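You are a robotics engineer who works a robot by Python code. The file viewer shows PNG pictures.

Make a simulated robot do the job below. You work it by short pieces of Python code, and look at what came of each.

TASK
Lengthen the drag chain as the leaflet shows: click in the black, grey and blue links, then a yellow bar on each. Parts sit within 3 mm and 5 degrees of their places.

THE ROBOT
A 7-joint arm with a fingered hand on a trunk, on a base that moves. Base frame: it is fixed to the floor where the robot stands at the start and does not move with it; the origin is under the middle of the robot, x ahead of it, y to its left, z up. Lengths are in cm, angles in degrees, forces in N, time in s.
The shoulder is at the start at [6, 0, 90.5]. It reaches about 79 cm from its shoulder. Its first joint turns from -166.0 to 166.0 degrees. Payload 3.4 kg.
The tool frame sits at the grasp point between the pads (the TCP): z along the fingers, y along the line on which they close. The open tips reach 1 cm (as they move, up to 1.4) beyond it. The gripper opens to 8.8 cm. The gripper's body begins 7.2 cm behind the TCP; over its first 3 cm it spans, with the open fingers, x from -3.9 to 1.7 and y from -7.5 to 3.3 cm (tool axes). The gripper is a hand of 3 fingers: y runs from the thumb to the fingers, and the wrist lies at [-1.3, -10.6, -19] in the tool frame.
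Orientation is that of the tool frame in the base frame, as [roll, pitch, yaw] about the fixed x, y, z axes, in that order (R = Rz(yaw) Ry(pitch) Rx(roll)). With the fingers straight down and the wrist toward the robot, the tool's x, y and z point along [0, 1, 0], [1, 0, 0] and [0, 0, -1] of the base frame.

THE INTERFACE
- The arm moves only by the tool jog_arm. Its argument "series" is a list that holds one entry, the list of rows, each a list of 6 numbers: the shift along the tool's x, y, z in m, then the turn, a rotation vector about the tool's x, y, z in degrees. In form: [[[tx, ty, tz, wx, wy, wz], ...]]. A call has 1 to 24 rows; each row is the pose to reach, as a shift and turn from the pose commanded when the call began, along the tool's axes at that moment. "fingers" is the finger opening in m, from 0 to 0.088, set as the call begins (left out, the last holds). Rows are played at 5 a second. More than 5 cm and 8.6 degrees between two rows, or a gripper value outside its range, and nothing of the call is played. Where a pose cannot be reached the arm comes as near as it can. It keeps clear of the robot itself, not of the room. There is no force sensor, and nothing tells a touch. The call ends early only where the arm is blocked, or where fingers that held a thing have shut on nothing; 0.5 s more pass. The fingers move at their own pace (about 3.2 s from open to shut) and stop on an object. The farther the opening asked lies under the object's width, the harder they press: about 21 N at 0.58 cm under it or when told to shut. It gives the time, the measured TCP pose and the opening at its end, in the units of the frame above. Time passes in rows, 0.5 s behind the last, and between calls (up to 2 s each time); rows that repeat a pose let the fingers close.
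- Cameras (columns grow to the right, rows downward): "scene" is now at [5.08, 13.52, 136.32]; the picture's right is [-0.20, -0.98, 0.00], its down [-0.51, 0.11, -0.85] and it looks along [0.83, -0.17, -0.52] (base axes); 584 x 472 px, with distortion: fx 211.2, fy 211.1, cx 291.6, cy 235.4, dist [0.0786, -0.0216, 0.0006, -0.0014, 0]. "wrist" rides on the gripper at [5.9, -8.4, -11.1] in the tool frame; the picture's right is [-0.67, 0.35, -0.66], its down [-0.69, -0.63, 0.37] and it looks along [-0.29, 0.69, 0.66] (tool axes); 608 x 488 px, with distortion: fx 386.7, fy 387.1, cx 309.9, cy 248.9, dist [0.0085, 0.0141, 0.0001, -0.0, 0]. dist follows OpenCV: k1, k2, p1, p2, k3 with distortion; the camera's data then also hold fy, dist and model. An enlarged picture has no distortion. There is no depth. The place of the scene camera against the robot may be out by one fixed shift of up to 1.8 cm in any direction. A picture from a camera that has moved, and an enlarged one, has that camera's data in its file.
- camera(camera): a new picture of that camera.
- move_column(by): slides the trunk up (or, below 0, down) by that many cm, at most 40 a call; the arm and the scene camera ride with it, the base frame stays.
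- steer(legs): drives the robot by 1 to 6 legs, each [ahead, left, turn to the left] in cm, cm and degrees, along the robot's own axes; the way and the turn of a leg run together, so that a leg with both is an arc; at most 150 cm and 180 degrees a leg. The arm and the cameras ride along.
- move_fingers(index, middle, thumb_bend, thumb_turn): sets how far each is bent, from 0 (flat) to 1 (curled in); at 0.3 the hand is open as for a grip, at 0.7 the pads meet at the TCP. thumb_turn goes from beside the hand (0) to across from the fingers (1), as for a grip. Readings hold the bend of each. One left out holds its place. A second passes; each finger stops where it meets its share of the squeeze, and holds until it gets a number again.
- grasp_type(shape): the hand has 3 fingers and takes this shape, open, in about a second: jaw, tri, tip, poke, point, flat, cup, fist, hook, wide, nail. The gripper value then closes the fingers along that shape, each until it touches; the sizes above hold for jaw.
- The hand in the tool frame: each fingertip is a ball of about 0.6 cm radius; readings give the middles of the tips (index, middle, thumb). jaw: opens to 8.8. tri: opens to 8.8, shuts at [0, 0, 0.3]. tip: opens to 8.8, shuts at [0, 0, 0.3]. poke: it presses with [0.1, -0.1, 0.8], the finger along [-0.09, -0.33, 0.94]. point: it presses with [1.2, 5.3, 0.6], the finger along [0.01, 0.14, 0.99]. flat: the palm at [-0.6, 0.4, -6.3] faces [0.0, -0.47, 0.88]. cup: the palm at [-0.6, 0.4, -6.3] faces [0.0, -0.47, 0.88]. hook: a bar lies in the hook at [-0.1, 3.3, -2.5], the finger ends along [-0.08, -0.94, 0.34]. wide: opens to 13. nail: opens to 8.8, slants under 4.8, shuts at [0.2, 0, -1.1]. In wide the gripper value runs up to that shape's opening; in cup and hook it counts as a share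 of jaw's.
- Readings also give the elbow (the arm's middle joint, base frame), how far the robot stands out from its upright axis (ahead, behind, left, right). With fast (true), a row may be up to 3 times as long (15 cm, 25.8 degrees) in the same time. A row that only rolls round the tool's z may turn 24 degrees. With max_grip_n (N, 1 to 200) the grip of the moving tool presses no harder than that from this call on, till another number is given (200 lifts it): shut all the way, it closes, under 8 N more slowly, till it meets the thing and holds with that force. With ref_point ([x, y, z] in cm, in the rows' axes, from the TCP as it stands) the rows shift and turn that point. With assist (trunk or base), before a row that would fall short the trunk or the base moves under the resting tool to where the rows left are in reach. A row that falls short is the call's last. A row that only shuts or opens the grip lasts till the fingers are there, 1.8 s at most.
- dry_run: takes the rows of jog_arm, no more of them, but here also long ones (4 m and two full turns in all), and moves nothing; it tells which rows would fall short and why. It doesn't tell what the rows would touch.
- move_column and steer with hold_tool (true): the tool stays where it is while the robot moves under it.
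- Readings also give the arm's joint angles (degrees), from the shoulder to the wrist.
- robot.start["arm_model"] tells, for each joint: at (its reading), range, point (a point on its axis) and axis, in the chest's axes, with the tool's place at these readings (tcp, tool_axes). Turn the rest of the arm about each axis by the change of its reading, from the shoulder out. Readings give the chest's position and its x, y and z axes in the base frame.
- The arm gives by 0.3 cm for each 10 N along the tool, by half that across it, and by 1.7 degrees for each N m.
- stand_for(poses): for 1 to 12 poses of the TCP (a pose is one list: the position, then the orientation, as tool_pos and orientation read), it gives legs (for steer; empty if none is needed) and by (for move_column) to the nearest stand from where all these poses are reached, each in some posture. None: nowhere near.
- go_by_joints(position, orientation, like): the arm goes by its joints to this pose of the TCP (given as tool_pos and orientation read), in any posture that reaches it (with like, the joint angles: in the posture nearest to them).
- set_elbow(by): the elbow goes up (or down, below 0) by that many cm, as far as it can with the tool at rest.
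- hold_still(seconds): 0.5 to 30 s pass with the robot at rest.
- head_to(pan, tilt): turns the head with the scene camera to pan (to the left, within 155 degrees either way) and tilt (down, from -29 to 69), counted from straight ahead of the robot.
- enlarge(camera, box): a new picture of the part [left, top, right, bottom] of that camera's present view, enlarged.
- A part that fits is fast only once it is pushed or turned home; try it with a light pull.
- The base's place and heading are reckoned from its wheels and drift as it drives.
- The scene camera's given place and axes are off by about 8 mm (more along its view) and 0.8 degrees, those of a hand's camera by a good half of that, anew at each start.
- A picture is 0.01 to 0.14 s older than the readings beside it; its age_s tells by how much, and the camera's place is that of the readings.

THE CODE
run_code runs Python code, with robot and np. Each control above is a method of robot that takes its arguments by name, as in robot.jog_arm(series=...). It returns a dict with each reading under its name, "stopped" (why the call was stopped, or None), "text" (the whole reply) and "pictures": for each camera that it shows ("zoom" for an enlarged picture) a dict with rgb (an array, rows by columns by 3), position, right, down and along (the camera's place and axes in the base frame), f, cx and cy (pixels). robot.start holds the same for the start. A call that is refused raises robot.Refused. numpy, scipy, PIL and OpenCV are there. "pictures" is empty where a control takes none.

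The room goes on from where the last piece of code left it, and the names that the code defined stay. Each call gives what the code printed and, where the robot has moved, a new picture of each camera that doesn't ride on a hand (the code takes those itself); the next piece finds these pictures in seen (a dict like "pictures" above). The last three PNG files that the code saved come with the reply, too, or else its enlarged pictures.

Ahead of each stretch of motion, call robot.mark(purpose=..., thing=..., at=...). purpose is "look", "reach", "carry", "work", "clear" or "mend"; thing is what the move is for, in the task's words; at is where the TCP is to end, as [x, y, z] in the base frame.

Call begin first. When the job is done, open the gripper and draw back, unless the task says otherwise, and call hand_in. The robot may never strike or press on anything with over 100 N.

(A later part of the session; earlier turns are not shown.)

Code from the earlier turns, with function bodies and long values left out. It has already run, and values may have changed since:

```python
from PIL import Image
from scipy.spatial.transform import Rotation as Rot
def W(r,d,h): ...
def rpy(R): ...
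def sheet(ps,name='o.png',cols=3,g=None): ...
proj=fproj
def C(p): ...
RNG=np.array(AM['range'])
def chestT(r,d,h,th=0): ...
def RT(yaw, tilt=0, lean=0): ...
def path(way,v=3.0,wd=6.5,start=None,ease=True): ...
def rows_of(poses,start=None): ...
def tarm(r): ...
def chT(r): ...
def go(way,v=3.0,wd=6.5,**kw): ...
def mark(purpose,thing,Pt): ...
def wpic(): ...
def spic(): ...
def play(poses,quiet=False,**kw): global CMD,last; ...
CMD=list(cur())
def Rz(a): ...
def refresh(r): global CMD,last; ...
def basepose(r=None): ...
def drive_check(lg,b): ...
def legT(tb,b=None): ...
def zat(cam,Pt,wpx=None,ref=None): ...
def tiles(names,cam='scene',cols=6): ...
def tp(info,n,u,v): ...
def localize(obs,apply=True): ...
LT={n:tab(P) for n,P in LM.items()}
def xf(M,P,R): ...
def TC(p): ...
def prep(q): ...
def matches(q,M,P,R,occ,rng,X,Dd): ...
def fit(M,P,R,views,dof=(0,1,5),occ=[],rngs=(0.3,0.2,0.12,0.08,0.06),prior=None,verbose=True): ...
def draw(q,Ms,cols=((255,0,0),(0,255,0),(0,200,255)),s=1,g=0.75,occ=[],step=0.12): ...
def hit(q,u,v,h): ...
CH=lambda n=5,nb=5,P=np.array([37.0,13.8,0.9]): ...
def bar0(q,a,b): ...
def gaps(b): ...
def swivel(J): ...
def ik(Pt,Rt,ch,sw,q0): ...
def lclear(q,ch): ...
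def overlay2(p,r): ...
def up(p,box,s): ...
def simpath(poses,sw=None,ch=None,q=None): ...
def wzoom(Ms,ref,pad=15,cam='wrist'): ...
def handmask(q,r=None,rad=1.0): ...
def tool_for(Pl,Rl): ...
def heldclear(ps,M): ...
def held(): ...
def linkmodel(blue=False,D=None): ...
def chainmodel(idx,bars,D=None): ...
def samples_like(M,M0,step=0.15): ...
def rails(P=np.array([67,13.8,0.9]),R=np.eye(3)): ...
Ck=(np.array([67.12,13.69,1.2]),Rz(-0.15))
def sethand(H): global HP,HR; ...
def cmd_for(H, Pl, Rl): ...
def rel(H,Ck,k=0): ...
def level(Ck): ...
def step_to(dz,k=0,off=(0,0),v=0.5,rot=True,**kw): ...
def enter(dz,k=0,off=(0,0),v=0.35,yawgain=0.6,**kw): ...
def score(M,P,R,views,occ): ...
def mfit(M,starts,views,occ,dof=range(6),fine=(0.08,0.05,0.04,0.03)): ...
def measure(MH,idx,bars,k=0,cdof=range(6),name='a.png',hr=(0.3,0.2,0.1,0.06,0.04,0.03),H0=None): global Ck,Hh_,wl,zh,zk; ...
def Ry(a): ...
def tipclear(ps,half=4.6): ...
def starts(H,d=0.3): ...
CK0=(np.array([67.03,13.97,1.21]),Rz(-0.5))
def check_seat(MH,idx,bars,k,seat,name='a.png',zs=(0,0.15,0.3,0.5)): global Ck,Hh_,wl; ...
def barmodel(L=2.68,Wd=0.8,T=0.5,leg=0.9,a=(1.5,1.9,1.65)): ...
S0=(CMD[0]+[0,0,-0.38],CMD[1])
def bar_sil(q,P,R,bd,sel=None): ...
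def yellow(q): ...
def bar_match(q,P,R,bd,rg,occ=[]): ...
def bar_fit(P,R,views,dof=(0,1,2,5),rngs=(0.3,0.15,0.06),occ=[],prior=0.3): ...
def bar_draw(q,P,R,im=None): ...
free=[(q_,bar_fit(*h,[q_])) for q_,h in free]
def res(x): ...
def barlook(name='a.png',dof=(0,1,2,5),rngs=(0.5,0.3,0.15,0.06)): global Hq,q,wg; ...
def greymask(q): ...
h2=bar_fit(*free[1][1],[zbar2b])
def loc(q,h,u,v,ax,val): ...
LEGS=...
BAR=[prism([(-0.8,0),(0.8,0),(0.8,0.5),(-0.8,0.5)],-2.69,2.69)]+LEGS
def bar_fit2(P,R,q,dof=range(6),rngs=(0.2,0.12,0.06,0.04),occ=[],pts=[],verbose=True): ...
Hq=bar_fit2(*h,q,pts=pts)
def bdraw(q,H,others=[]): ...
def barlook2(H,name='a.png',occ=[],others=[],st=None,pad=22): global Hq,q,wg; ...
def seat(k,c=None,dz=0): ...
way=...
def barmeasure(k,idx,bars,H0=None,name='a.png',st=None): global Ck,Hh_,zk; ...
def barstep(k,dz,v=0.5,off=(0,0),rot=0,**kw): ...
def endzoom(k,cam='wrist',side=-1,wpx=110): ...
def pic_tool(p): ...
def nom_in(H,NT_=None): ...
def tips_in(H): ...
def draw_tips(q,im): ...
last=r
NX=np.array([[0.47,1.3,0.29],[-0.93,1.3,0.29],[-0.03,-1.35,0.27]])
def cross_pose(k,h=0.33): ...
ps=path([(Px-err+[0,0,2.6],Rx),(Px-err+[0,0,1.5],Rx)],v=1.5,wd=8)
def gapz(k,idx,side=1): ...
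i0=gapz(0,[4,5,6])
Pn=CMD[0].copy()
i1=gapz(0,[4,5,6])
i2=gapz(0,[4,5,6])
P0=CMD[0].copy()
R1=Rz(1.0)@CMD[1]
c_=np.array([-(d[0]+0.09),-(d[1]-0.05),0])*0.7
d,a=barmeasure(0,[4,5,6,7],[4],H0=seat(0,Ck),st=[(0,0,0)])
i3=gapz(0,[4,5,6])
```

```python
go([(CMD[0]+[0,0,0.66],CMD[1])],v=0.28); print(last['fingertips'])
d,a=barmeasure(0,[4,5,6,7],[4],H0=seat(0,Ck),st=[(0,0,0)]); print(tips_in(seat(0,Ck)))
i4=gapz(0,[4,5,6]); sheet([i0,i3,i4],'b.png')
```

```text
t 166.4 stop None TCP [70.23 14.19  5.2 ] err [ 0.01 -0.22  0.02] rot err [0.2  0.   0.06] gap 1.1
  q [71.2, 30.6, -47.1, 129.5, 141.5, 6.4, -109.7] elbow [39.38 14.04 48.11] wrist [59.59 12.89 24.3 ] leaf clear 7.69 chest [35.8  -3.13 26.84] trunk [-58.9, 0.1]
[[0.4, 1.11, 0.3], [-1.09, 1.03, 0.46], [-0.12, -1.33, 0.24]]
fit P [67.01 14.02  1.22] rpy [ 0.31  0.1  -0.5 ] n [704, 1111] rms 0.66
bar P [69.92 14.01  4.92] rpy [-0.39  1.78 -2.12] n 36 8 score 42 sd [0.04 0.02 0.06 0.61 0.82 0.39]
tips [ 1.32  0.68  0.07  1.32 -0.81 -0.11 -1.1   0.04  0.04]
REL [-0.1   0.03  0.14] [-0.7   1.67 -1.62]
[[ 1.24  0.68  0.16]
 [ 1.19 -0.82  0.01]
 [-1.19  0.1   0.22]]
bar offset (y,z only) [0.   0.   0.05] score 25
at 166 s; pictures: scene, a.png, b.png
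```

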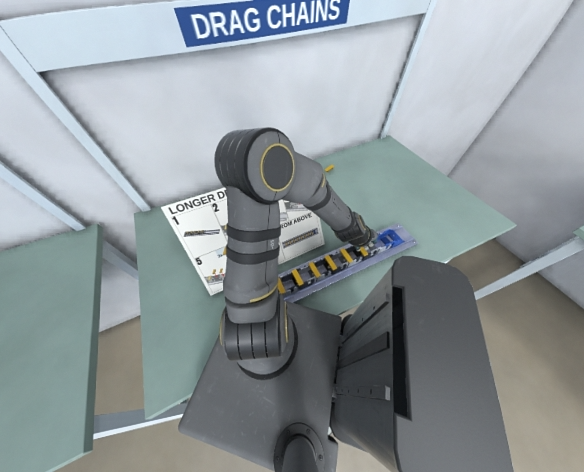

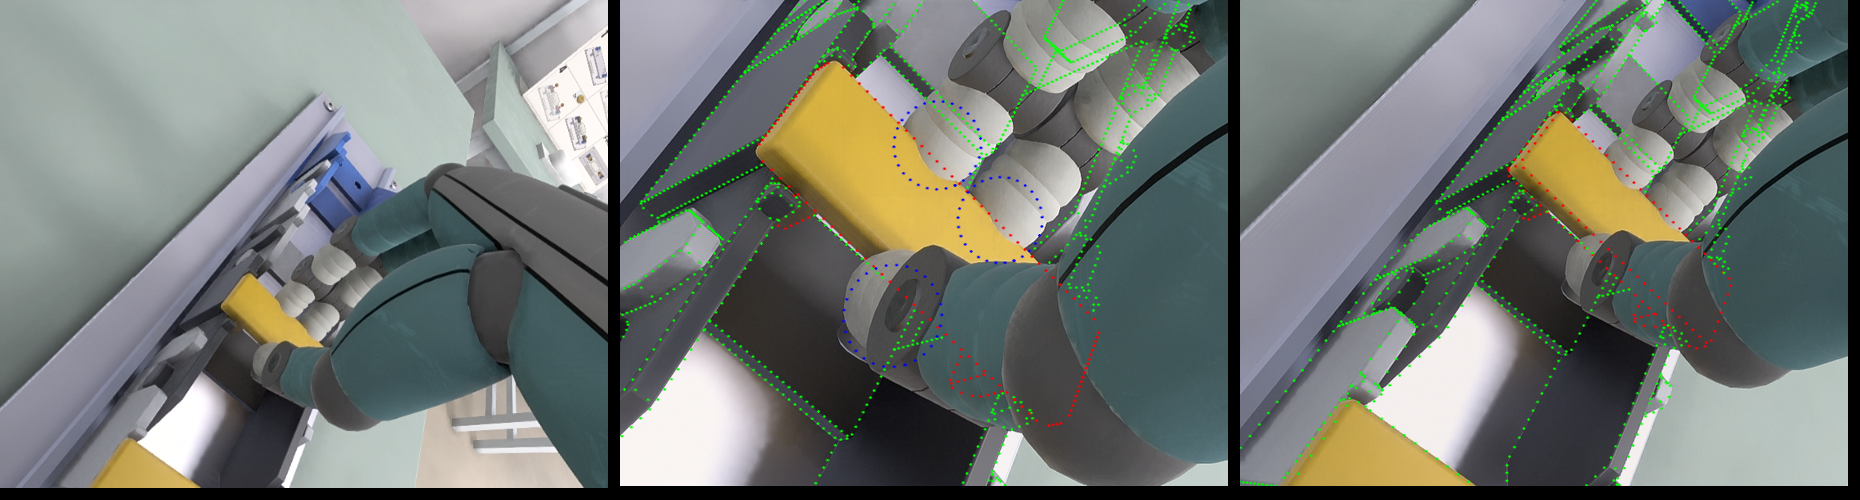

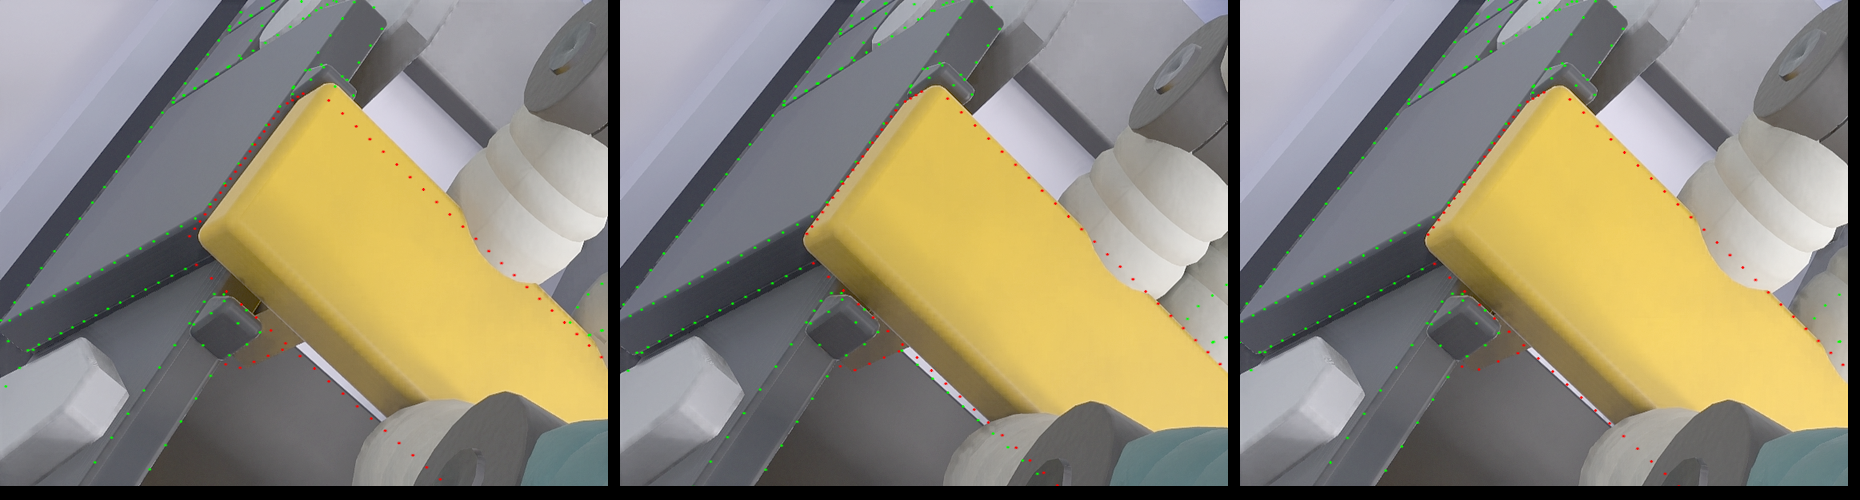

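```python
go([(CMD[0]+[0,0,0.22],CMD[1])],v=0.28); print(last['fingertips'])
d,a=barmeasure(0,[4,5,6,7],[4],H0=seat(0,Ck),st=[(0,0,0)]); print(tips_in(seat(0,Ck)))
i5=gapz(0,[4,5,6]); sheet([i0,i4,i5],'a.png')
```

```text
t 167.2 stop None TCP [70.19 14.26  5.42] err [-0.03 -0.16  0.02] rot err [0.2  0.   0.06] gap 1.0
  q [71.5, 30.2, -46.9, 129.5, 141.1, 6.1, -109.7] elbow [39.4  13.9  48.22] wrist [59.63 12.86 24.42] leaf clear 7.77 chest [35.81 -3.11 26.85] trunk [-58.9, 0.1]
[[0.4, 1.11, 0.3], [-0.97, 0.97, 0.38], [0.01, -1.3, 0.23]]
fit P [67.12 14.05  1.19] rpy [ 0.22  0.08 -0.54] n [641, 1036] rms 0.65
bar P [70.03 14.04  4.9 ] rpy [-0.33  1.75 -2.2 ] n 37 9 score 42 sd [0.04 0.02 0.05 0.6  0.82 0.39]
tips [ 1.32  0.64  0.16  1.25 -0.73  0.06 -1.07  0.13  0.15]
REL [-0.1   0.03  0.14] [-0.55  1.67 -1.68]
[[ 1.25  0.63  0.25]
 [ 1.14 -0.74  0.17]
 [-1.15  0.19  0.32]]
bar offset (y,z only) [ 0.   -0.    0.05] score 25
at 167 s; pictures: scene, a.png
```

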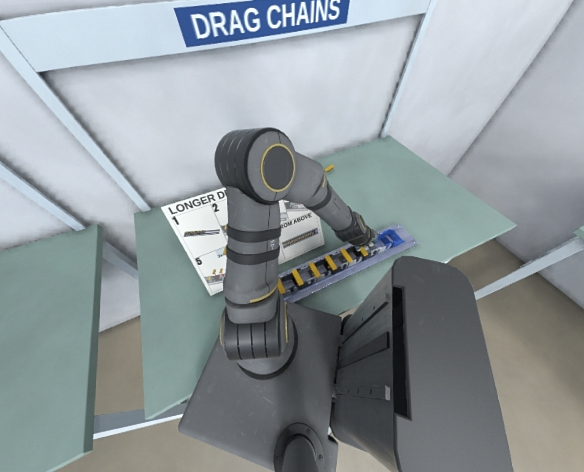

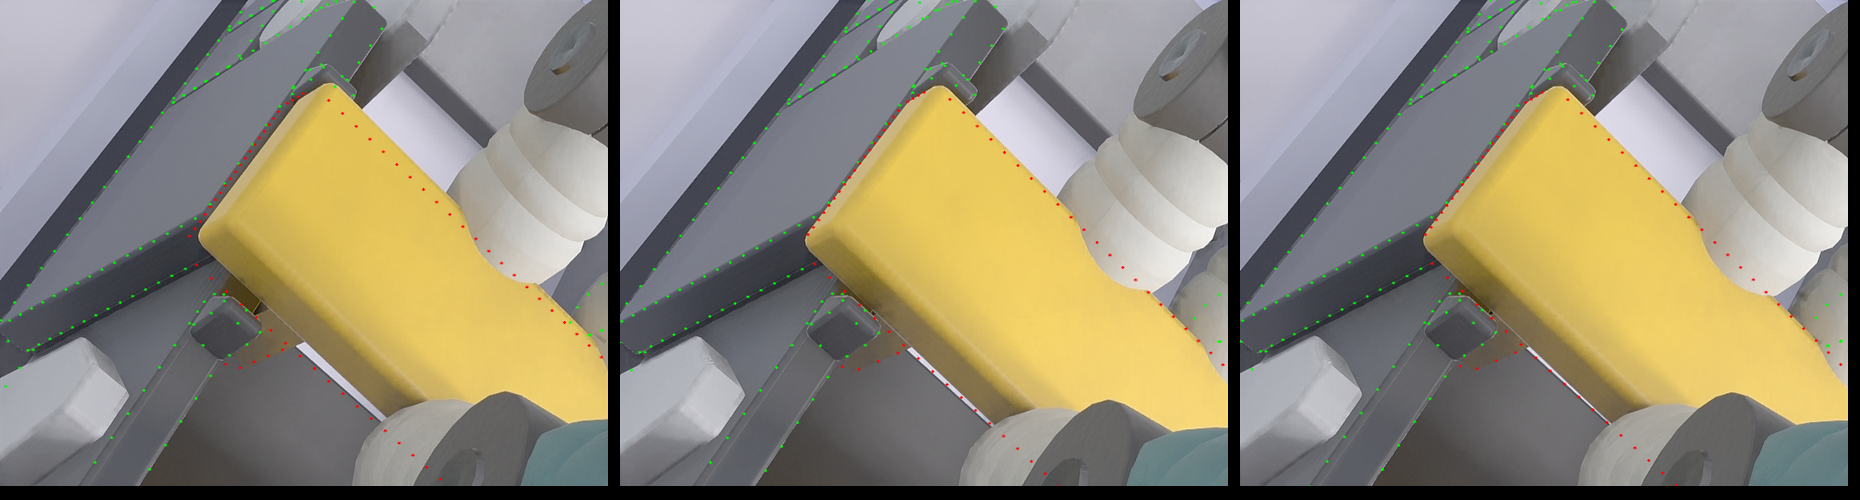

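```python
play([(CMD[0]+[0,0,0.16],CMD[1])]); print(last['fingertips'])
d,a=barmeasure(0,[4,5,6,7],[4],H0=seat(0,Ck),st=[(0,0,0)]); print(tips_in(seat(0,Ck)))
i6=gapz(0,[4,5,6]); sheet([i4,i5,i6],'a.png')
```

```text
t 167.6 stop None TCP [70.13 14.24  5.45] err [-0.09 -0.17 -0.11] rot err [0.2  0.   0.06] gap 0.96
  q [71.2, 30.0, -47.1, 129.7, 141.0, 6.0, -109.7] elbow [39.35 13.85 48.27] wrist [59.58 12.86 24.47] leaf clear 7.79 chest [35.85 -3.12 26.85] trunk [-58.9, 0.1]
[[0.4, 1.11, 0.3], [-0.91, 1.09, 0.45], [0.01, -1.3, 0.23]]
fit P [66.93 13.94  1.28] rpy [ 0.21  0.04 -0.56] n [718, 1085] rms 0.66
bar P [69.82 13.93  5.01] rpy [-0.42  1.64 -2.32] n 36 9 score 42 sd [0.04 0.01 0.05 0.59 0.8  0.37]
tips [ 1.32  0.64  0.22  1.37 -0.67  0.06 -1.07  0.12  0.22]
REL [-0.11  0.03  0.16] [-0.63  1.6  -1.77]
[[ 1.23  0.63  0.34]
 [ 1.24 -0.68  0.19]
 [-1.17  0.19  0.41]]
bar offset (y,z only) [0.   0.   0.06] score 24
at 168 s; pictures: scene, a.png
```

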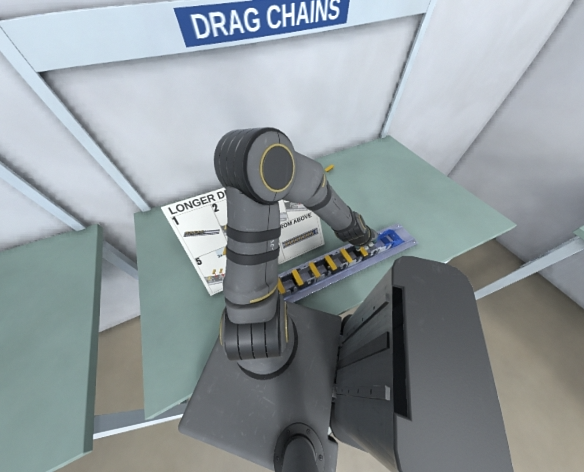

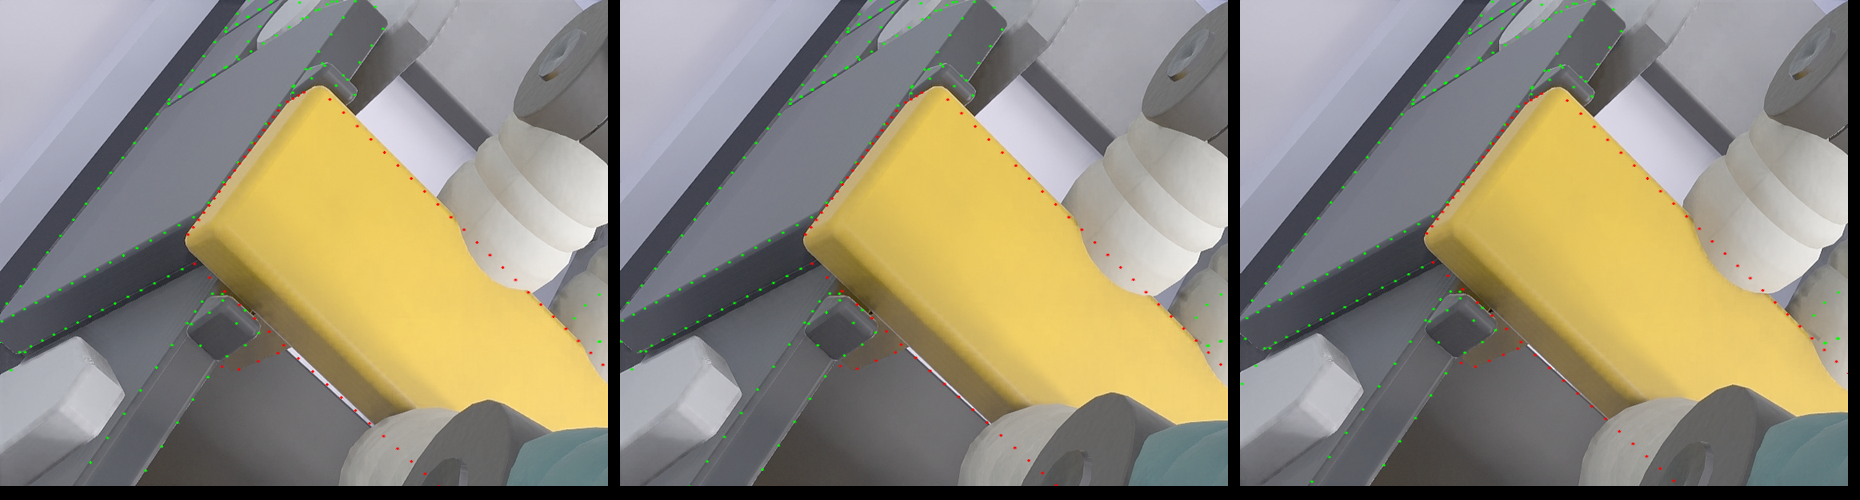

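```python
def each_link(idxs,bars,allidx,name='a.png',dof=(0,1,2,4,5)):
    wl=wpic(); ims=[]; out={}
    for i in idxs:
        M=chainmodel([i],[]); occ=xf(chainmodel([j for j in allidx if j!=i],bars),*Ck)+rails(*Ck); z=handmask(TC(wzoom([xf(M,*Ck)],wl)),rad=1.1)
        if i<5: M=chainmodel([i],[i]); occ=xf(chainmodel([j for j in allidx if j!=i],[b for b in bars if b!=i]),*Ck)+rails(*Ck)
        h=fit(M,*Ck,[z],dof=dof,occ=occ,rngs=(0.15,0.1,0.06,0.04),verbose=False); f=lambda u:Ck[1].T@(h[0]+h[1]@[u,0,1.8]-Ck[0])-[u,0,1.8]
        print(i,'pin',f(6*(i-5)),'next pin',f(6*(i-4)),'rpy',rpy(Ck[1].T@h[1]),'score %.0f'%score(M,*h,[z],occ)); ims.append(draw(z,[xf(M,*Ck)],occ=occ,step=.2,g=.6)); out[i]=h
    sheet(ims,name,cols=2); return out
each_link([4,5,6,7],[4,5],[3,4,5,6,7],dof=(1,2));
for n in ('screwBR','screwFR'):
    p=TC(zat('wrist',LT[n],90)); print(n,proj(p,LT[n]+[0.05,0.15,0.3]))
    Image.fromarray(p['rgb']).save(n+'.png')
```

```text
4 pin [ 0.   -0.    0.01] next pin [ 0.   -0.    0.01] rpy [0. 0. 0.] score 172
5 pin [-0.  0. -0.] next pin [-0.  0. -0.] rpy [0. 0. 0.] score 252
6 pin [ 0.   -0.01  0.01] next pin [ 0.   -0.01  0.01] rpy [0. 0. 0.] score 245
7 pin [ 0.   -0.02  0.01] next pin [ 0.   -0.02  0.01] rpy [0. 0. 0.] score 174
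screwBR [[312.92 212.54]]
screwFR [[319.34 222.39]]
at 168 s; pictures: a.png, screwBR.png, screwFR.png
```

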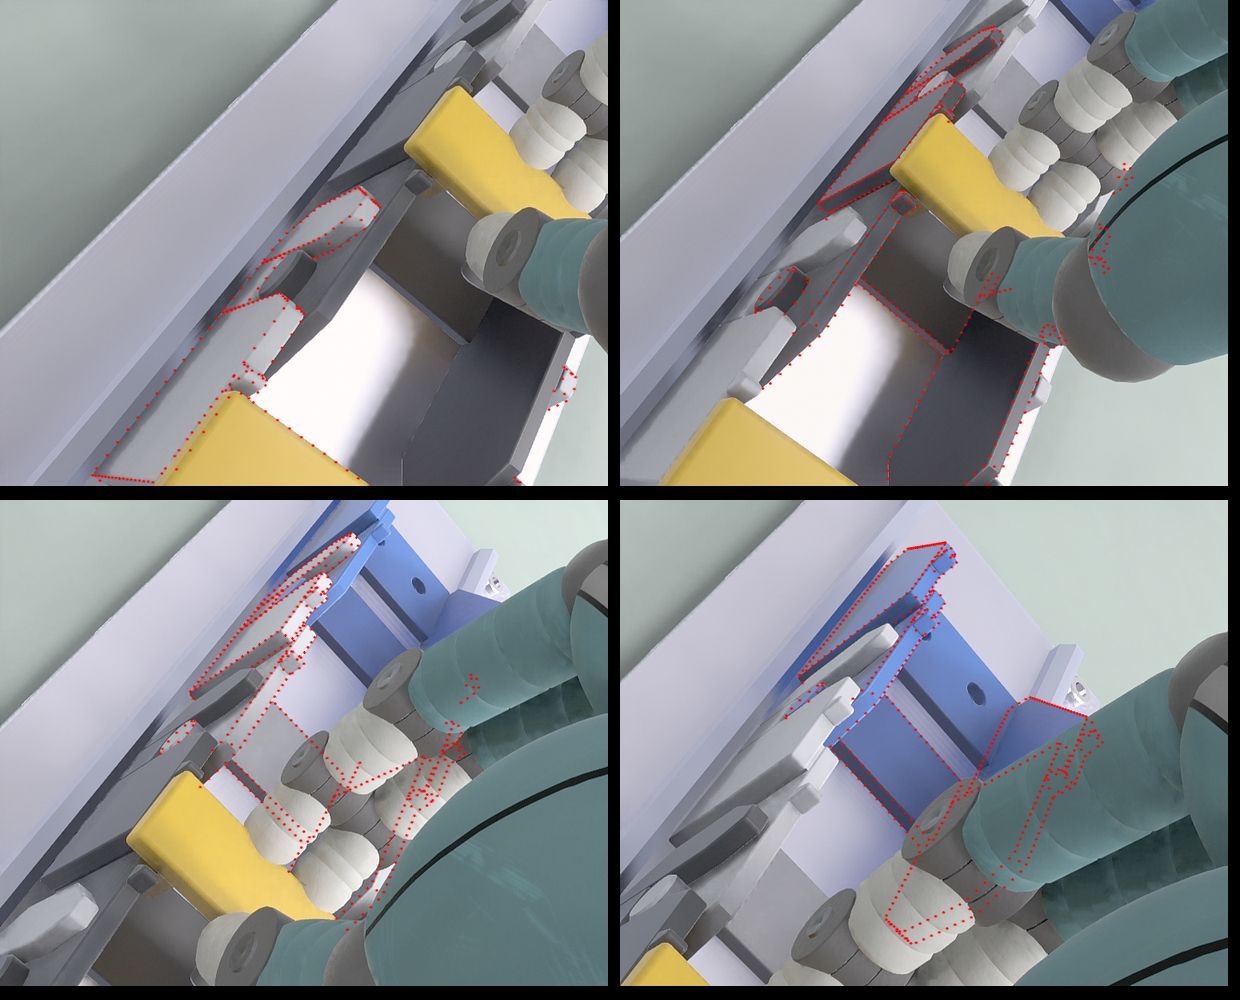

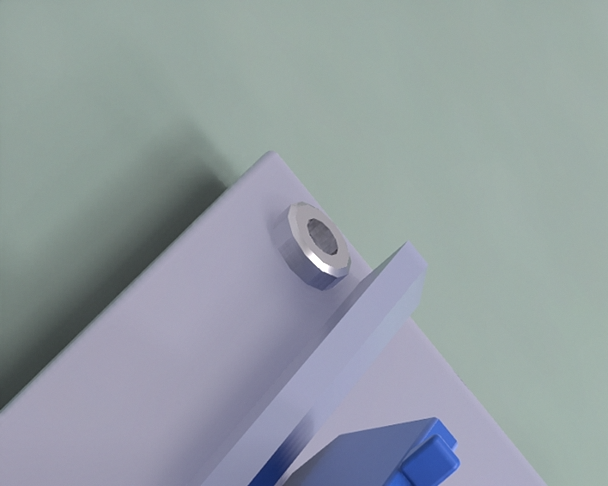

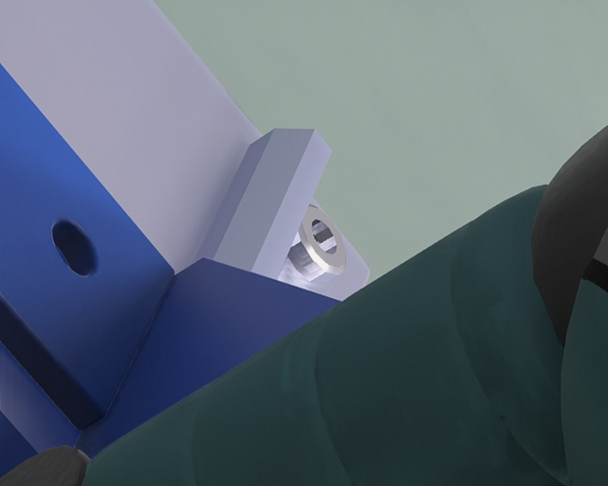

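```python
CHN=np.array([[35.2,11.5],[35.2,16.3]]+[[r_,11.1] for r_ in np.arange(37,88,1.0)])
B2=h2; B3n=free[3][1]
for br in (68,69.5,71):
    chX=chestT(br,-7.6,26.85); print('base',br,gaps([br,-7.6,0]))
    for nm,P_,R_,q0 in [('bar2',[85.5,59.1,1.75],RT(18.7,0,-4),[20,70,0,40,0,40,-30]),('bar3',[56.8,50.2,1.75],RT(115,0,-8),[0,70,0,40,30,60,-120]),('bar3b',[56.8,50.2,1.75],RT(121,0,-8),[0,70,0,40,30,60,-120]),('seat1',[76,13.9,5.3],RT(90),[45,10,0,135,30,45,-150]),('seat2',[82,13.8,5.3],RT(90),[45,10,0,135,30,45,-150])]:
        o=[]
        for sw in (15,0,-20):
            qq,e=ik(np.array(P_),R_,chX,sw,np.array(q0,float)); o.append(lclear(qq,chX))
            if sw==0: qz=qq; ez=e
        print('  ',nm,np.array(o),round(ez,2),qz.round(0))
b0=basepose(); print(b0)
for mid in ([38.5,-11,40],[40,-12,38],[42,-13,35]):
    l1=legT(mid,b0); l2=legT([69,-7.9,0],mid); print(mid,drive_check(l1,b0),drive_check(l2,mid),np.round(l1,1),np.round(l2,1))
```

```text
base 68 [37.2  1.5 13.4 19.1]
   bar2 [14.62 16.62 19.05] 0.0 [ 22.  70.  -0.  48.  37.  36. -68.]
   bar3 [1.37 2.92 4.81] 0.0 [  -1.   72.   -0.   46.   38.   76. -130.]
   bar3b [1.13 2.48 4.19] 0.0 [  -1.   76.   -0.   37.   36.   83. -132.]
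   seat1 [14.18 14.21 14.21] 0.0 [  48.   14.    0.  143.   29.   56. -161.]
   seat2 [18.77 18.82 18.82] 0.0 [  56.   20.    0.  132.   23.   62. -163.]
base 69.5 [38.7  1.5 13.4 19.1]
   bar2 [15.28 17.48 20.15] 0.0 [ 21.  69.  -0.  51.  38.  34. -68.]
   bar3 [1.76 3.3  5.18] 0.0 [  -3.   72.   -0.   45.   38.   76. -129.]
   bar3b [1.57 2.91 4.58] 0.0 [  -3.   77.   -0.   36.   36.   82. -131.]
   seat1 [14.19 14.21 14.21] 0.0 [  46.   12.    0.  145.   31.   55. -161.]
   seat2 [18.77 18.82 18.82] 0.0 [  54.   18.    0.  135.   24.   60. -162.]
base 71 [40.2  1.5 13.4 19.1]
   bar2 [15.93 18.3  21.18] 0.0 [ 19.  67.  -0.  54.  38.  32. -67.]
   bar3 [2.15 3.68 5.53] 0.0 [  -4.   72.   -0.   45.   39.   75. -128.]
   bar3b [2.04 3.33 4.94] 0.0 [  -5.   77.   -0.   35.   36.   82. -129.]
   seat1 [14.21 14.21 14.21] 0.1 [  43.   11.    0.  147.   33.   54. -160.]
   seat2 [18.78 18.82 18.82] 0.0 [  52.   17.    0.  138.   25.   59. -162.]
[35.61 -3.1  48.65]
[38.5, -11, 40] [0.99 0.99 7.98 1.64] [ 6.3  -1.25 10.59 12.3 ] [-7.7  3.5 -8.6] [ -7.7 -30.3 -40. ]
[40, -12, 38] [0.99 0.99 7.98 1.64] [ 7.49 -0.55 11.38 13.9 ] [ -9.5   2.9 -10.6] [ -5.7 -29.3 -38. ]
[42, -13, 35] [0.99 0.44 7.98 1.64] [ 8.82  0.25 12.23 15.76] [-11.7   1.8 -13.6] [ -3.3 -27.7 -35. ]
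at 168 s; pictures: none, as the robot has not moved
```

```python
b0=basepose(); m1=[38,-11,41]; m2=[64,-14.5,0]; l1=legT(m1,b0); l2=legT(m2,m1); g1,g2=drive_check(l1,b0),drive_check(l2,m1); print(g1,g2)
assert g1.min()>0.95 and g2.min()>3
S0=(CMD[0]+[0,0,-0.25],CMD[1])
way=[(S0[0]+[0,0,4],CMD[1]),(np.array([74,21,14.]),RT(-60)),(np.array([79,35,16.]),RT(-15,0,-2))]
ps=path(way,v=3.5,wd=7,start=S0); simpath(ps); simpath(ps,sw=40); simpath(ps,sw=15)
mark('clear','yellow bar',S0[0]+[0,0,4])
play([S0]*3,fingers=0.036,quiet=True); print(last['finger_gap'],last['fingertips'])
assert last['finger_gap']>2.2
```

```text
[0.99 0.99 7.98 1.64] [ 6.48  1.86 13.75 12.  ]
Traceback (most recent call last):
  File "code122", line 3, in <module>
    assert g1.min()>0.95 and g2.min()>3
           ^^^^^^^^^^^^^^^^^^^^^^^^^^^^
AssertionError
at 168 s; pictures: none, as the robot has not moved
```

```python
b0=basepose(); m1=[38.5,-13,37]; m2=[64,-14.5,0]; l1=legT(m1,b0); l2=legT(m2,m1); g1,g2=drive_check(l1,b0),drive_check(l2,m1); print(g1,g2)
assert g1.min()>0.95 and g2.min()>3
S0=(CMD[0]+[0,0,-0.25],CMD[1])
way=[(S0[0]+[0,0,4],CMD[1]),(np.array([74,21,14.]),RT(-60)),(np.array([79,35,16.]),RT(-15,0,-2))]
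ps=path(way,v=3.5,wd=7,start=S0); simpath(ps); simpath(ps,sw=40); simpath(ps,sw=15)
mark('clear','yellow bar',S0[0]+[0,0,4])
play([S0]*3,fingers=0.036,quiet=True); print(last['finger_gap'],last['fingertips'])
assert last['finger_gap']>2.2
d,a=barmeasure(0,[4,5,6,7],[4],H0=seat(0,Ck),st=[(0,0,0)]); i7=gapz(0,[4,5,6])
```

```text
[0.99 0.99 7.98 1.64] [ 7.32  3.47 15.37 15.28]
min leaf clearance 8.23, max ik err 0.00 end q [ 95.  49. -29.  65.  60.  55. -77.]
min leaf clearance 8.23, max ik err 0.00 end q [ 85.  56. -50.  65.  78.  64. -80.]
min leaf clearance 3.42, max ik err 4.54 end q [ 142.   44.   51.   91.  122.  -20. -172.]
3.16 [[0.44, 2.35, 0.32], [-0.91, 2.33, 0.36], [0.08, -2.45, 0.25]]
fit P [66.93 13.95  1.29] rpy [ 0.21  0.09 -0.57] n [746, 1138] rms 0.67
bar P [69.85 13.93  4.98] rpy [-0.55  1.58 -2.13] n 54 16 score 65 sd [0.03 0.01 0.03 0.52 0.53 0.37]
tips [ 2.52  0.74  0.22  2.56 -0.61  0.17 -2.26  0.14  0.15]
REL [-0.09  0.02  0.13] [-0.76  1.48 -1.57]
bar offset (y,z only) [0.   0.   0.04] score 37
at 169 s; pictures: scene, a.png
```

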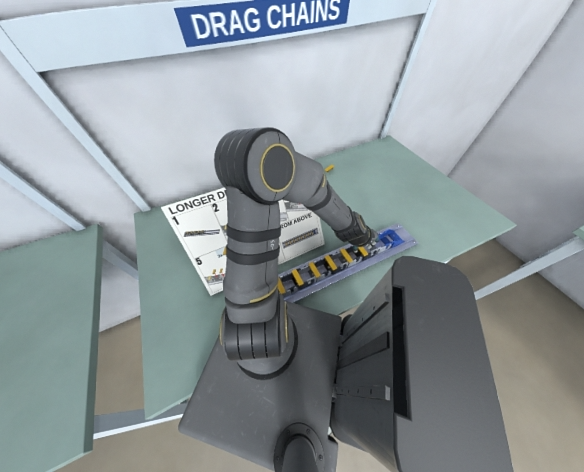

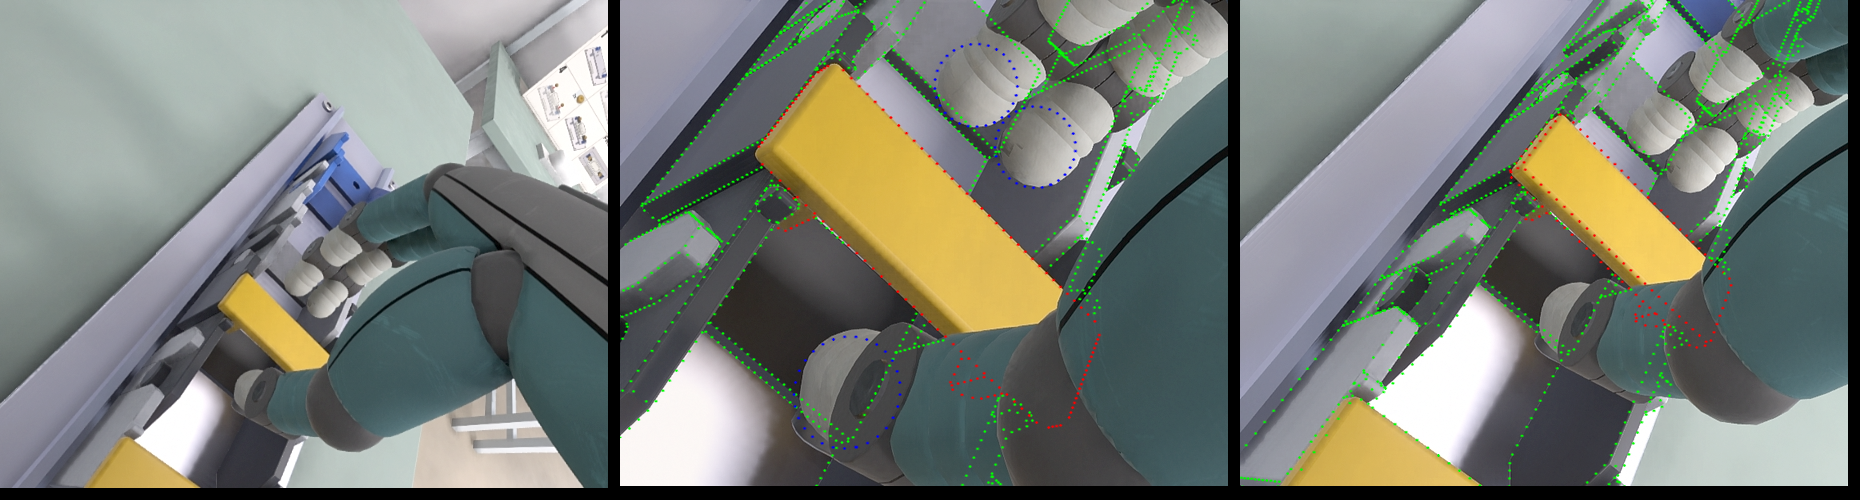

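```python
way=[(CMD[0]+[0,0,1.6],CMD[1]),(CMD[0]+[0.5,0.5,4],RT(-72)),(np.array([74,21,12.]),RT(-45)),(np.array([79,35,16.]),RT(-15,0,-2))]
ps=path(way,v=3.5,wd=7); print(robot.dry_run(series=[rows_of(ps)])['text']); simpath(ps)
mark('reach','yellow bar',[85.5,59.1,1.8])
play(ps); print(swivel(tarm(last)))
```

```text
every row is in reach
fingertips at the last pose, as now bent (base frame): [[117.0, -50.7, 100.5], [117.3, -52.0, 100.4], [112.4, -51.9, 100.5]]
min leaf clearance 8.18, max ik err 0.00 end q [ 95.  49. -29.  64.  60.  55. -77.]
t 172.3 stop None TCP [79.09 34.81 15.91] err [ 0.09 -0.19 -0.09] rot err [-0.29  0.08 -0.16] gap 3.55
  q [103.2, 46.6, -14.1, 64.2, 47.2, 50.7, -71.9] elbow [49.02 12.6  42.37] wrist [76.91 24.69 35.08] leaf clear 10.35 chest [35.84 -3.11 26.86] trunk [-58.9, 0.1]
10.307584545982062
at 172 s; pictures: scene
```

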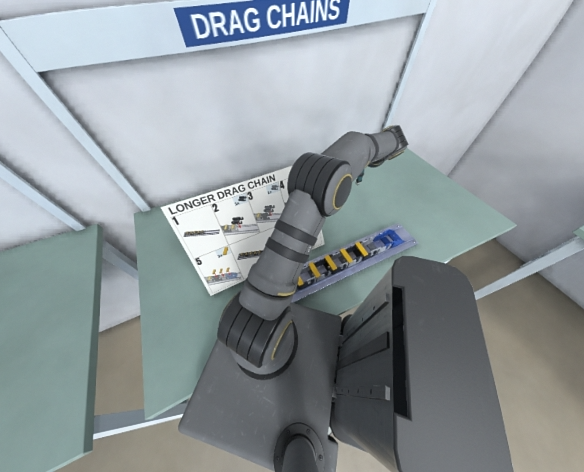

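```python
import inspect
print(l1,l2)
print(basepose())
print(last['text'][:1500])
```

```text
[-9.246672798198539, 4.6188052721021, -11.648584340832429] [-9.68109714938889, -24.12327998536736, -37.0]
[35.61 -3.1  48.65]
time: 172.3
tool_pos: [114.89, -51.63, 100.67]
orientation: [-179.7, 2.0, 99.7]
finger_gap: 3.55
shape: jaw
bend: [0.54, 0.53, 0.54, 1.0]
fingertips: [[0.5, 2.44, 0.32], [-0.91, 2.33, 0.36], [-0.07, -2.6, 0.3]]
joint angles: [103.2, 46.6, -14.1, 64.2, 47.2, 50.7, -71.9]
elbow: [82.14, -33.72, 127.05]
joints allow a turn about the tool's z of: [120.0, -30.0]
trunk travel left (down, up): [-58.9, 0.1]
robot x, y, heading: [62.22, -28.1, 73.5]
stands out: [27.3, 26.5, 27.8, 62.7]
chest position: [62.31, -28.32, 111.62]
chest axes: [[0.2802, 0.9599, 0.0012], [-0.9599, 0.2802, 0.0005], [0.0001, -0.0013, 1.0]]
head pan, tilt: [-74.9, 56.0]
at 172 s; pictures: none, as the robot has not moved
```

```python
mark('reach','yellow bar',(85.5,59.1,1.5))
r=robot.steer(legs=[l1,l2],hold_tool=True)
print(r['text'])
refresh(r)
print(basepose())
```

```text
time: 180.6
tool_pos: [115.08, -53.5, 100.77]
orientation: [-180.0, 2.0, 98.2]
finger_gap: 3.55
shape: jaw
bend: [0.54, 0.53, 0.54, 1.0]
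fingertips: [[0.5, 2.44, 0.32], [-0.91, 2.33, 0.36], [-0.07, -2.6, 0.3]]
joint angles: [16.8, 11.8, -5.4, 116.5, 12.3, 15.1, -17.6]
elbow: [78.34, -56.04, 136.47]
trunk travel left (down, up): [-58.9, 0.1]
robot x, y, heading: [64.27, -59.08, 23.7]
stands out: [54.1, 27.2, 26.7, 26.8]
chest position: [64.08, -59.31, 111.63]
chest axes: [[0.915, 0.4036, 0.0003], [-0.4036, 0.915, -0.0003], [-0.0004, 0.0002, 1.0]]
head pan, tilt: [-74.9, 56.0]
[ 64.58 -14.26  -1.15]
at 181 s; pictures: scene
```

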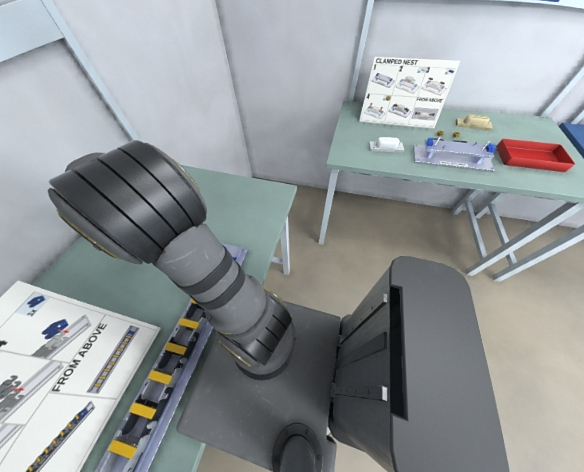

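```python
r=robot.head_to(pan=-20,tilt=56); refresh(r)
print(list(LT.keys()))
p=spic(); c=C(p)
for n in LT: print(n,LT[n],proj(c,W(*LT[n]))[0].round(0))
```

```text
['corner', 'cornerb', 'c2', 'leafback', 'leafL', 'BL', 'leafR', 'post', 'blue', 'b3', 'b4', 'plateBL', 'plateFL', 'pin', 'screwFL', 'leafTR', 'leafTL', 'screwBL', 'screwBR', 'screwFR', 'leg', 'leg2', 'bar5FL', 'bar5FR', 'bar5NL', 'bar5NR', 'bar4FL', 'bar4FR', 'bar4NL', 'bar4NR', 'bar3FL', 'bar3FR', 'bar3NL', 'bar3NR', 'bar2FL', 'bar2FR', 'bar2NL', 'bar2NR', 'bar1NL', 'bar1NR', 'pin3', 'pin5', 'leg3', 'bluepin']
corner [ 0.    0.   -0.01] [ 60. 437.]
cornerb [ 0.02 -0.09 -2.64] [ 70. 435.]
c2 [-12.11   0.43  -0.59] [  2. 457.]
leafback [19.36 41.48  0.11] [156. 256.]
leafL [19.62 21.98  0.68] [156. 307.]
BL [ 0.13 69.77 -0.12] [101. 213.]
leafR [61.72 22.92  0.62] [288. 260.]
post [ 6.46 69.09  0.01] [120. 210.]
blue [86.15 42.06  0.26] [326. 205.]
b3 [-33.42 -48.43  13.09] [ 2630991. -3363616.]
b4 [-32.36 -41.33  13.48] [ 253670. -293878.]
plateBL [33.95 19.01  0.89] [207. 299.]
plateFL [33.98  8.63  0.91] [212. 333.]
pin [36.94 11.18  2.75] [220. 318.]
screwFL [34.96  9.7   1.23] [215. 327.]
leafTR [61.02 37.42 26.98] [266. 174.]
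leafTL [19.25 36.79 26.72] [ 94. 216.]
screwBL [35.02 17.92  1.23] [211. 300.]
screwBR [91.01 17.98  1.23] [368. 245.]
screwFR [90.94  9.65  1.23] [382. 265.]
leg [-14.98   3.93 -84.77] [167. 413.]
leg2 [  3.24   3.87 -84.73] [203. 397.]
bar5FL [63.29 16.44  5.  ] [299. 268.]
bar5FR [64.74 16.45  5.  ] [303. 267.]
bar5NL [63.15 11.1   5.  ] [305. 284.]
bar5NR [64.7  11.15  5.  ] [310. 282.]
bar4FL [57.23 16.42  5.  ] [281. 275.]
bar4FR [58.71 16.44  5.  ] [285. 273.]
bar4NL [57.15 11.12  5.  ] [286. 290.]
bar4NR [58.64 11.15  5.  ] [291. 289.]
bar3FL [51.2  16.48  5.01] [262. 281.]
bar3FR [52.68 16.45  5.  ] [267. 280.]
bar3NL [51.18 11.17  5.01] [267. 297.]
bar3NR [52.7  11.16  4.99] [272. 296.]
bar2FL [45.18 16.48  5.  ] [243. 288.]
bar2FR [46.66 16.45  5.  ] [248. 286.]
bar2NL [45.16 11.15  5.01] [247. 305.]
bar2NR [46.65 11.15  4.99] [252. 303.]
bar1NL [39.16 11.25  5.  ] [225. 313.]
bar1NR [40.79 11.21  4.99] [231. 311.]
pin3 [48.88 11.24  2.74] [260. 302.]
pin5 [61.01 11.19  2.75] [298. 288.]
leg3 [  6.99   3.93 -84.75] [210. 393.]
bluepin [79.45 47.32  2.02] [307. 198.]
at 182 s; pictures: scene
```

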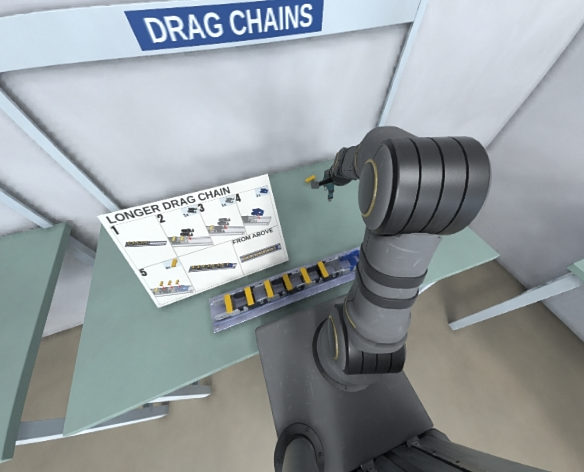

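```python
ti=tiles(['corner','leafR','leafTR','leafTL','leafL','screwFL','screwBL','bar5NL'],cols=4)
```

```text
at 182 s; pictures: t.png
```

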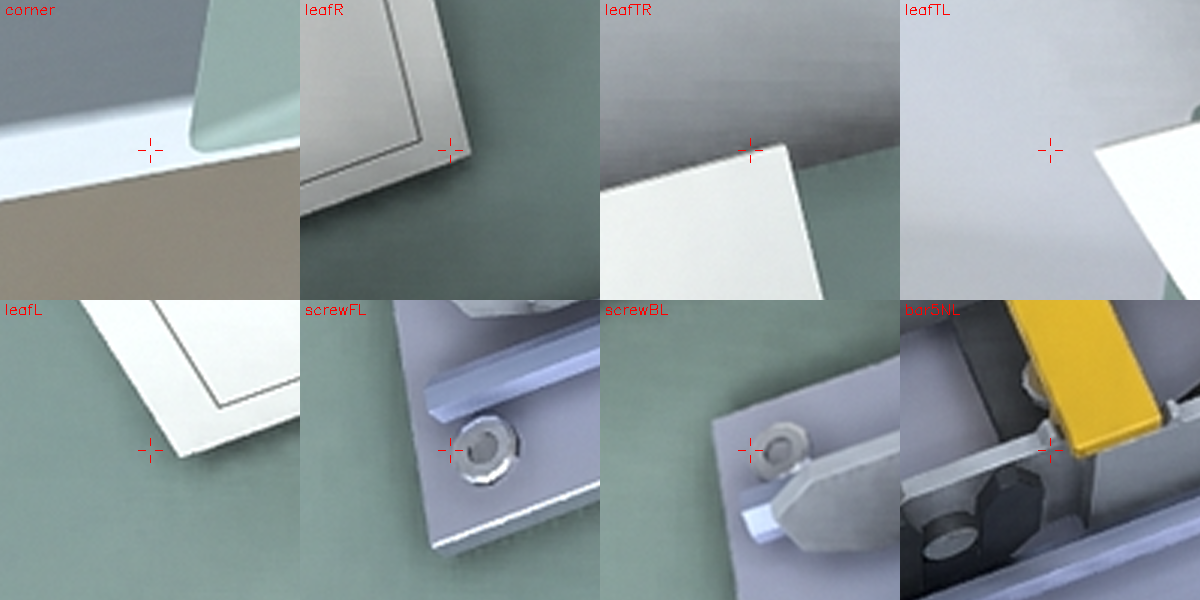

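```python
obs=[('corner',(188,153)),('leafR',(171,155)),('leafTR',(185,144)),('leafTL',(194,151)),('leafL',(182,158)),('screwFL',(184,149)),('screwBL',(180,148)),('bar5NL',(176,150))]
localize([(n,tp(ti,n,*uv)) for n,uv in obs])
print(basepose(), CMD[0], Rot.from_matrix(CMD[1]).as_euler('xyz',degrees=True))
print(B2,B3n,CK0,Hq,NX)
```

```text
shift [ 0.02 -0.52  0.01] res [ 0.7 -0.3  1.8 -1.5 -0.8  2.1 -1.8 -0.  -0.6 -2.4 -0.4  0.6  0.2  0.9  1.6  0.1]
[ 64.09 -14.06  -1.16] [80.39 34.39 16.02] [180.     2.   163.34]
(array([85.49, 59.06,  1.19]), array([[ 0.32,  0.95,  0.  ],
       [-0.95,  0.32,  0.  ],
       [ 0.  ,  0.  ,  1.  ]])) (array([56.81, 50.21,  1.16]), array([[ 0.8 , -0.59,  0.  ],
       [ 0.59,  0.8 ,  0.  ],
       [ 0.  ,  0.  ,  1.  ]])) (array([67.03, 13.97,  1.21]), array([[ 1.  ,  0.01,  0.  ],
       [-0.01,  1.  , -0.  ],
       [-0.  ,  0.  ,  1.  ]])) (array([69.85, 13.93,  4.98]), array([[ 1.  ,  0.04,  0.03],
       [-0.04,  1.  ,  0.01],
       [-0.03, -0.01,  1.  ]])) [[ 0.47  1.3   0.29]
 [-0.93  1.3   0.29]
 [-0.03 -1.35  0.27]]
at 182 s; pictures: none, as the robot has not moved
```

```python
tb=(66.5,-7.8,0)
l3=legT(tb); print(l3, drive_check(l3,basepose()), gaps(tb))
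print(chT(last))
print(CHN.min(0),CHN.max(0))
```

```text
[6.285424174315564, -2.3499093706790495, 1.1615604036736045] [33.64  1.7  13.6  19.3 ] [35.7  1.7 13.6 19.3]
(array([ 64.22, -14.33,  26.87]), array([[ 0.02, -1.  , -0.  ],
       [ 1.  ,  0.02, -0.  ],
       [ 0.  , -0.  ,  1.  ]]))
[35.2 11.1] [87.  16.3]
at 182 s; pictures: none, as the robot has not moved
```

```python
q0=np.array(last['joint angles'])
print(RNG)
for tb_ in [(66.5,-7.8,0),(66.5,-8.6,0),(66.5,-9.5,0)]:
    ch=chestT(tb_[0]+0.1,tb_[1]-0.27,26.87,tb_[2]); print(tb_)
    for nm,P,R,sw,qq in [('b2',[85.5,59.1,1.6],RT(18.7,0,-4),0,q0),('b2 t',[85.5,59.1,1.6],RT(18.7,6,-4),0,q0),('b2 up',[85.5,59.1,6],RT(18.7,0,-4),0,q0),('b3',[56.8,50.2,1.6],RT(120,0,-8),0,[0,40,0,80,-60,60,-120]),('b3',[56.8,50.2,1.6],RT(126,0,-4),-10,[0,40,0,80,-60,60,-120]),('s1',[76,13.9,5.3],RT(90,0,-2),0,[0,10,0,140,0,30,-150]),('s2',[82,13.8,5.3],RT(90,0,-2),0,[0,10,0,140,0,30,-150])]:
        qq,e=ik(np.array(P),R,ch,sw,np.array(qq,float)); print('  ',nm,qq.round(0),'err %.2f leaf %.1f'%(e,lclear(qq,ch)))
```

```text
[[-164.  164.]
 [ -84.  118.]
 [-147.  147.]
 [   2.  147.]
 [-164.  164.]
 [-115.  115.]
 [-172.  172.]]
(66.5, -7.8, 0)
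   b2 [ 24.  75.  -0.  40.  35.  40. -66.] err 0.00 leaf 15.6
   b2 t [ 25.  71.  -0.  49.  50.  35. -81.] err 0.00 leaf 16.8
   b2 up [ 24.  69.  -0.  43.  33.  42. -63.] err 0.00 leaf 16.7
   b3 [   0.   78.   -0.   34.   35.   84. -132.] err 0.00 leaf 2.0
   b3 [   1.   89.   16.   14.   16.   95. -126.] err 0.56 leaf 1.8
   s1 [  50.   15.    0.  141.   29.   57. -164.] err 0.00 leaf 14.3
   s2 [  58.   21.    0.  130.   23.   63. -165.] err 0.00 leaf 18.9
(66.5, -8.6, 0)
   b2 [ 23.  79.   0.  32.  32.  42. -62.] err 0.00 leaf 15.3
   b2 t [ 25.  74.  -0.  44.  47.  36. -78.] err 0.00 leaf 16.7
   b2 up [ 23.  72.   0.  36.  31.  45. -60.] err 0.00 leaf 16.4
   b3 [   0.   86.    0.   19.   35.   90. -128.] err 0.00 leaf 2.0
   b3 [   1.   89.   14.   14.   18.   94. -127.] err 0.93 leaf 1.7
   s1 [  49.   16.    0.  140.   30.   57. -163.] err 0.00 leaf 14.3
   s2 [  56.   22.    0.  129.   24.   63. -164.] err 0.00 leaf 18.9
(66.5, -9.5, 0)
   b2 [ 23.  89.   3.  14.  25.  49. -56.] err 0.03 leaf 14.1
   b2 t [ 24.  78.  -0.  37.  44.  38. -73.] err 0.00 leaf 16.4
   b2 up [ 23.  79.   0.  24.  28.  49. -56.] err 0.00 leaf 15.7
   b3 [   0.   89.    3.   14.   32.   90. -126.] err 0.38 leaf 2.1
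   b3 [   1.   88.   13.   14.   19.   92. -127.] err 1.34 leaf 1.7
   s1 [  48.   16.    0.  138.   30.   57. -162.] err 0.00 leaf 14.3
   s2 [  55.   23.    0.  127.   24.   63. -163.] err 0.00 leaf 18.9
at 182 s; pictures: none, as the robot has not moved
```

```python
r=robot.steer(legs=[[float(a) for a in l3]]); print(r['text']); refresh(r); print(basepose(),gaps(basepose()))
ti=tiles(['leafR','leafTR','leafTL','leafL','screwFL','screwBL','bar5NL','BL'],cols=4)
for V_,E_,H_ in BAR: print(V_.min(0),V_.max(0))
```

```text
time: 183.3
tool_pos: [121.65, -51.98, 100.77]
orientation: [179.9, 2.1, 99.3]
finger_gap: 3.55
shape: jaw
bend: [0.54, 0.53, 0.54, 1.0]
fingertips: [[0.5, 2.44, 0.32], [-0.91, 2.33, 0.36], [-0.07, -2.6, 0.3]]
joint angles: [16.9, 11.8, -5.4, 116.5, 12.3, 15.1, -17.7]
elbow: [85.3, -55.13, 136.61]
trunk travel left (down, up): [-58.9, 0.1]
robot x, y, heading: [71.06, -58.45, 24.7]
stands out: [54.0, 27.0, 27.1, 27.4]
chest position: [70.95, -58.72, 111.59]
chest axes: [[0.9072, 0.4206, 0.0012], [-0.4206, 0.9072, -0.0006], [-0.0013, 0.0001, 1.0]]
head pan, tilt: [-20.0, 56.0]
[66.38 -7.64 -0.16] [35.61  1.49 13.39 19.12]
[-0.8  -2.69  0.  ] [0.8  2.69 0.5 ]
[-0.75  1.57 -0.8 ] [0.75 1.92 0.  ]
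[-0.75 -1.92 -0.8 ] [ 0.75 -1.57  0.  ]
at 183 s; pictures: scene, t.png
```

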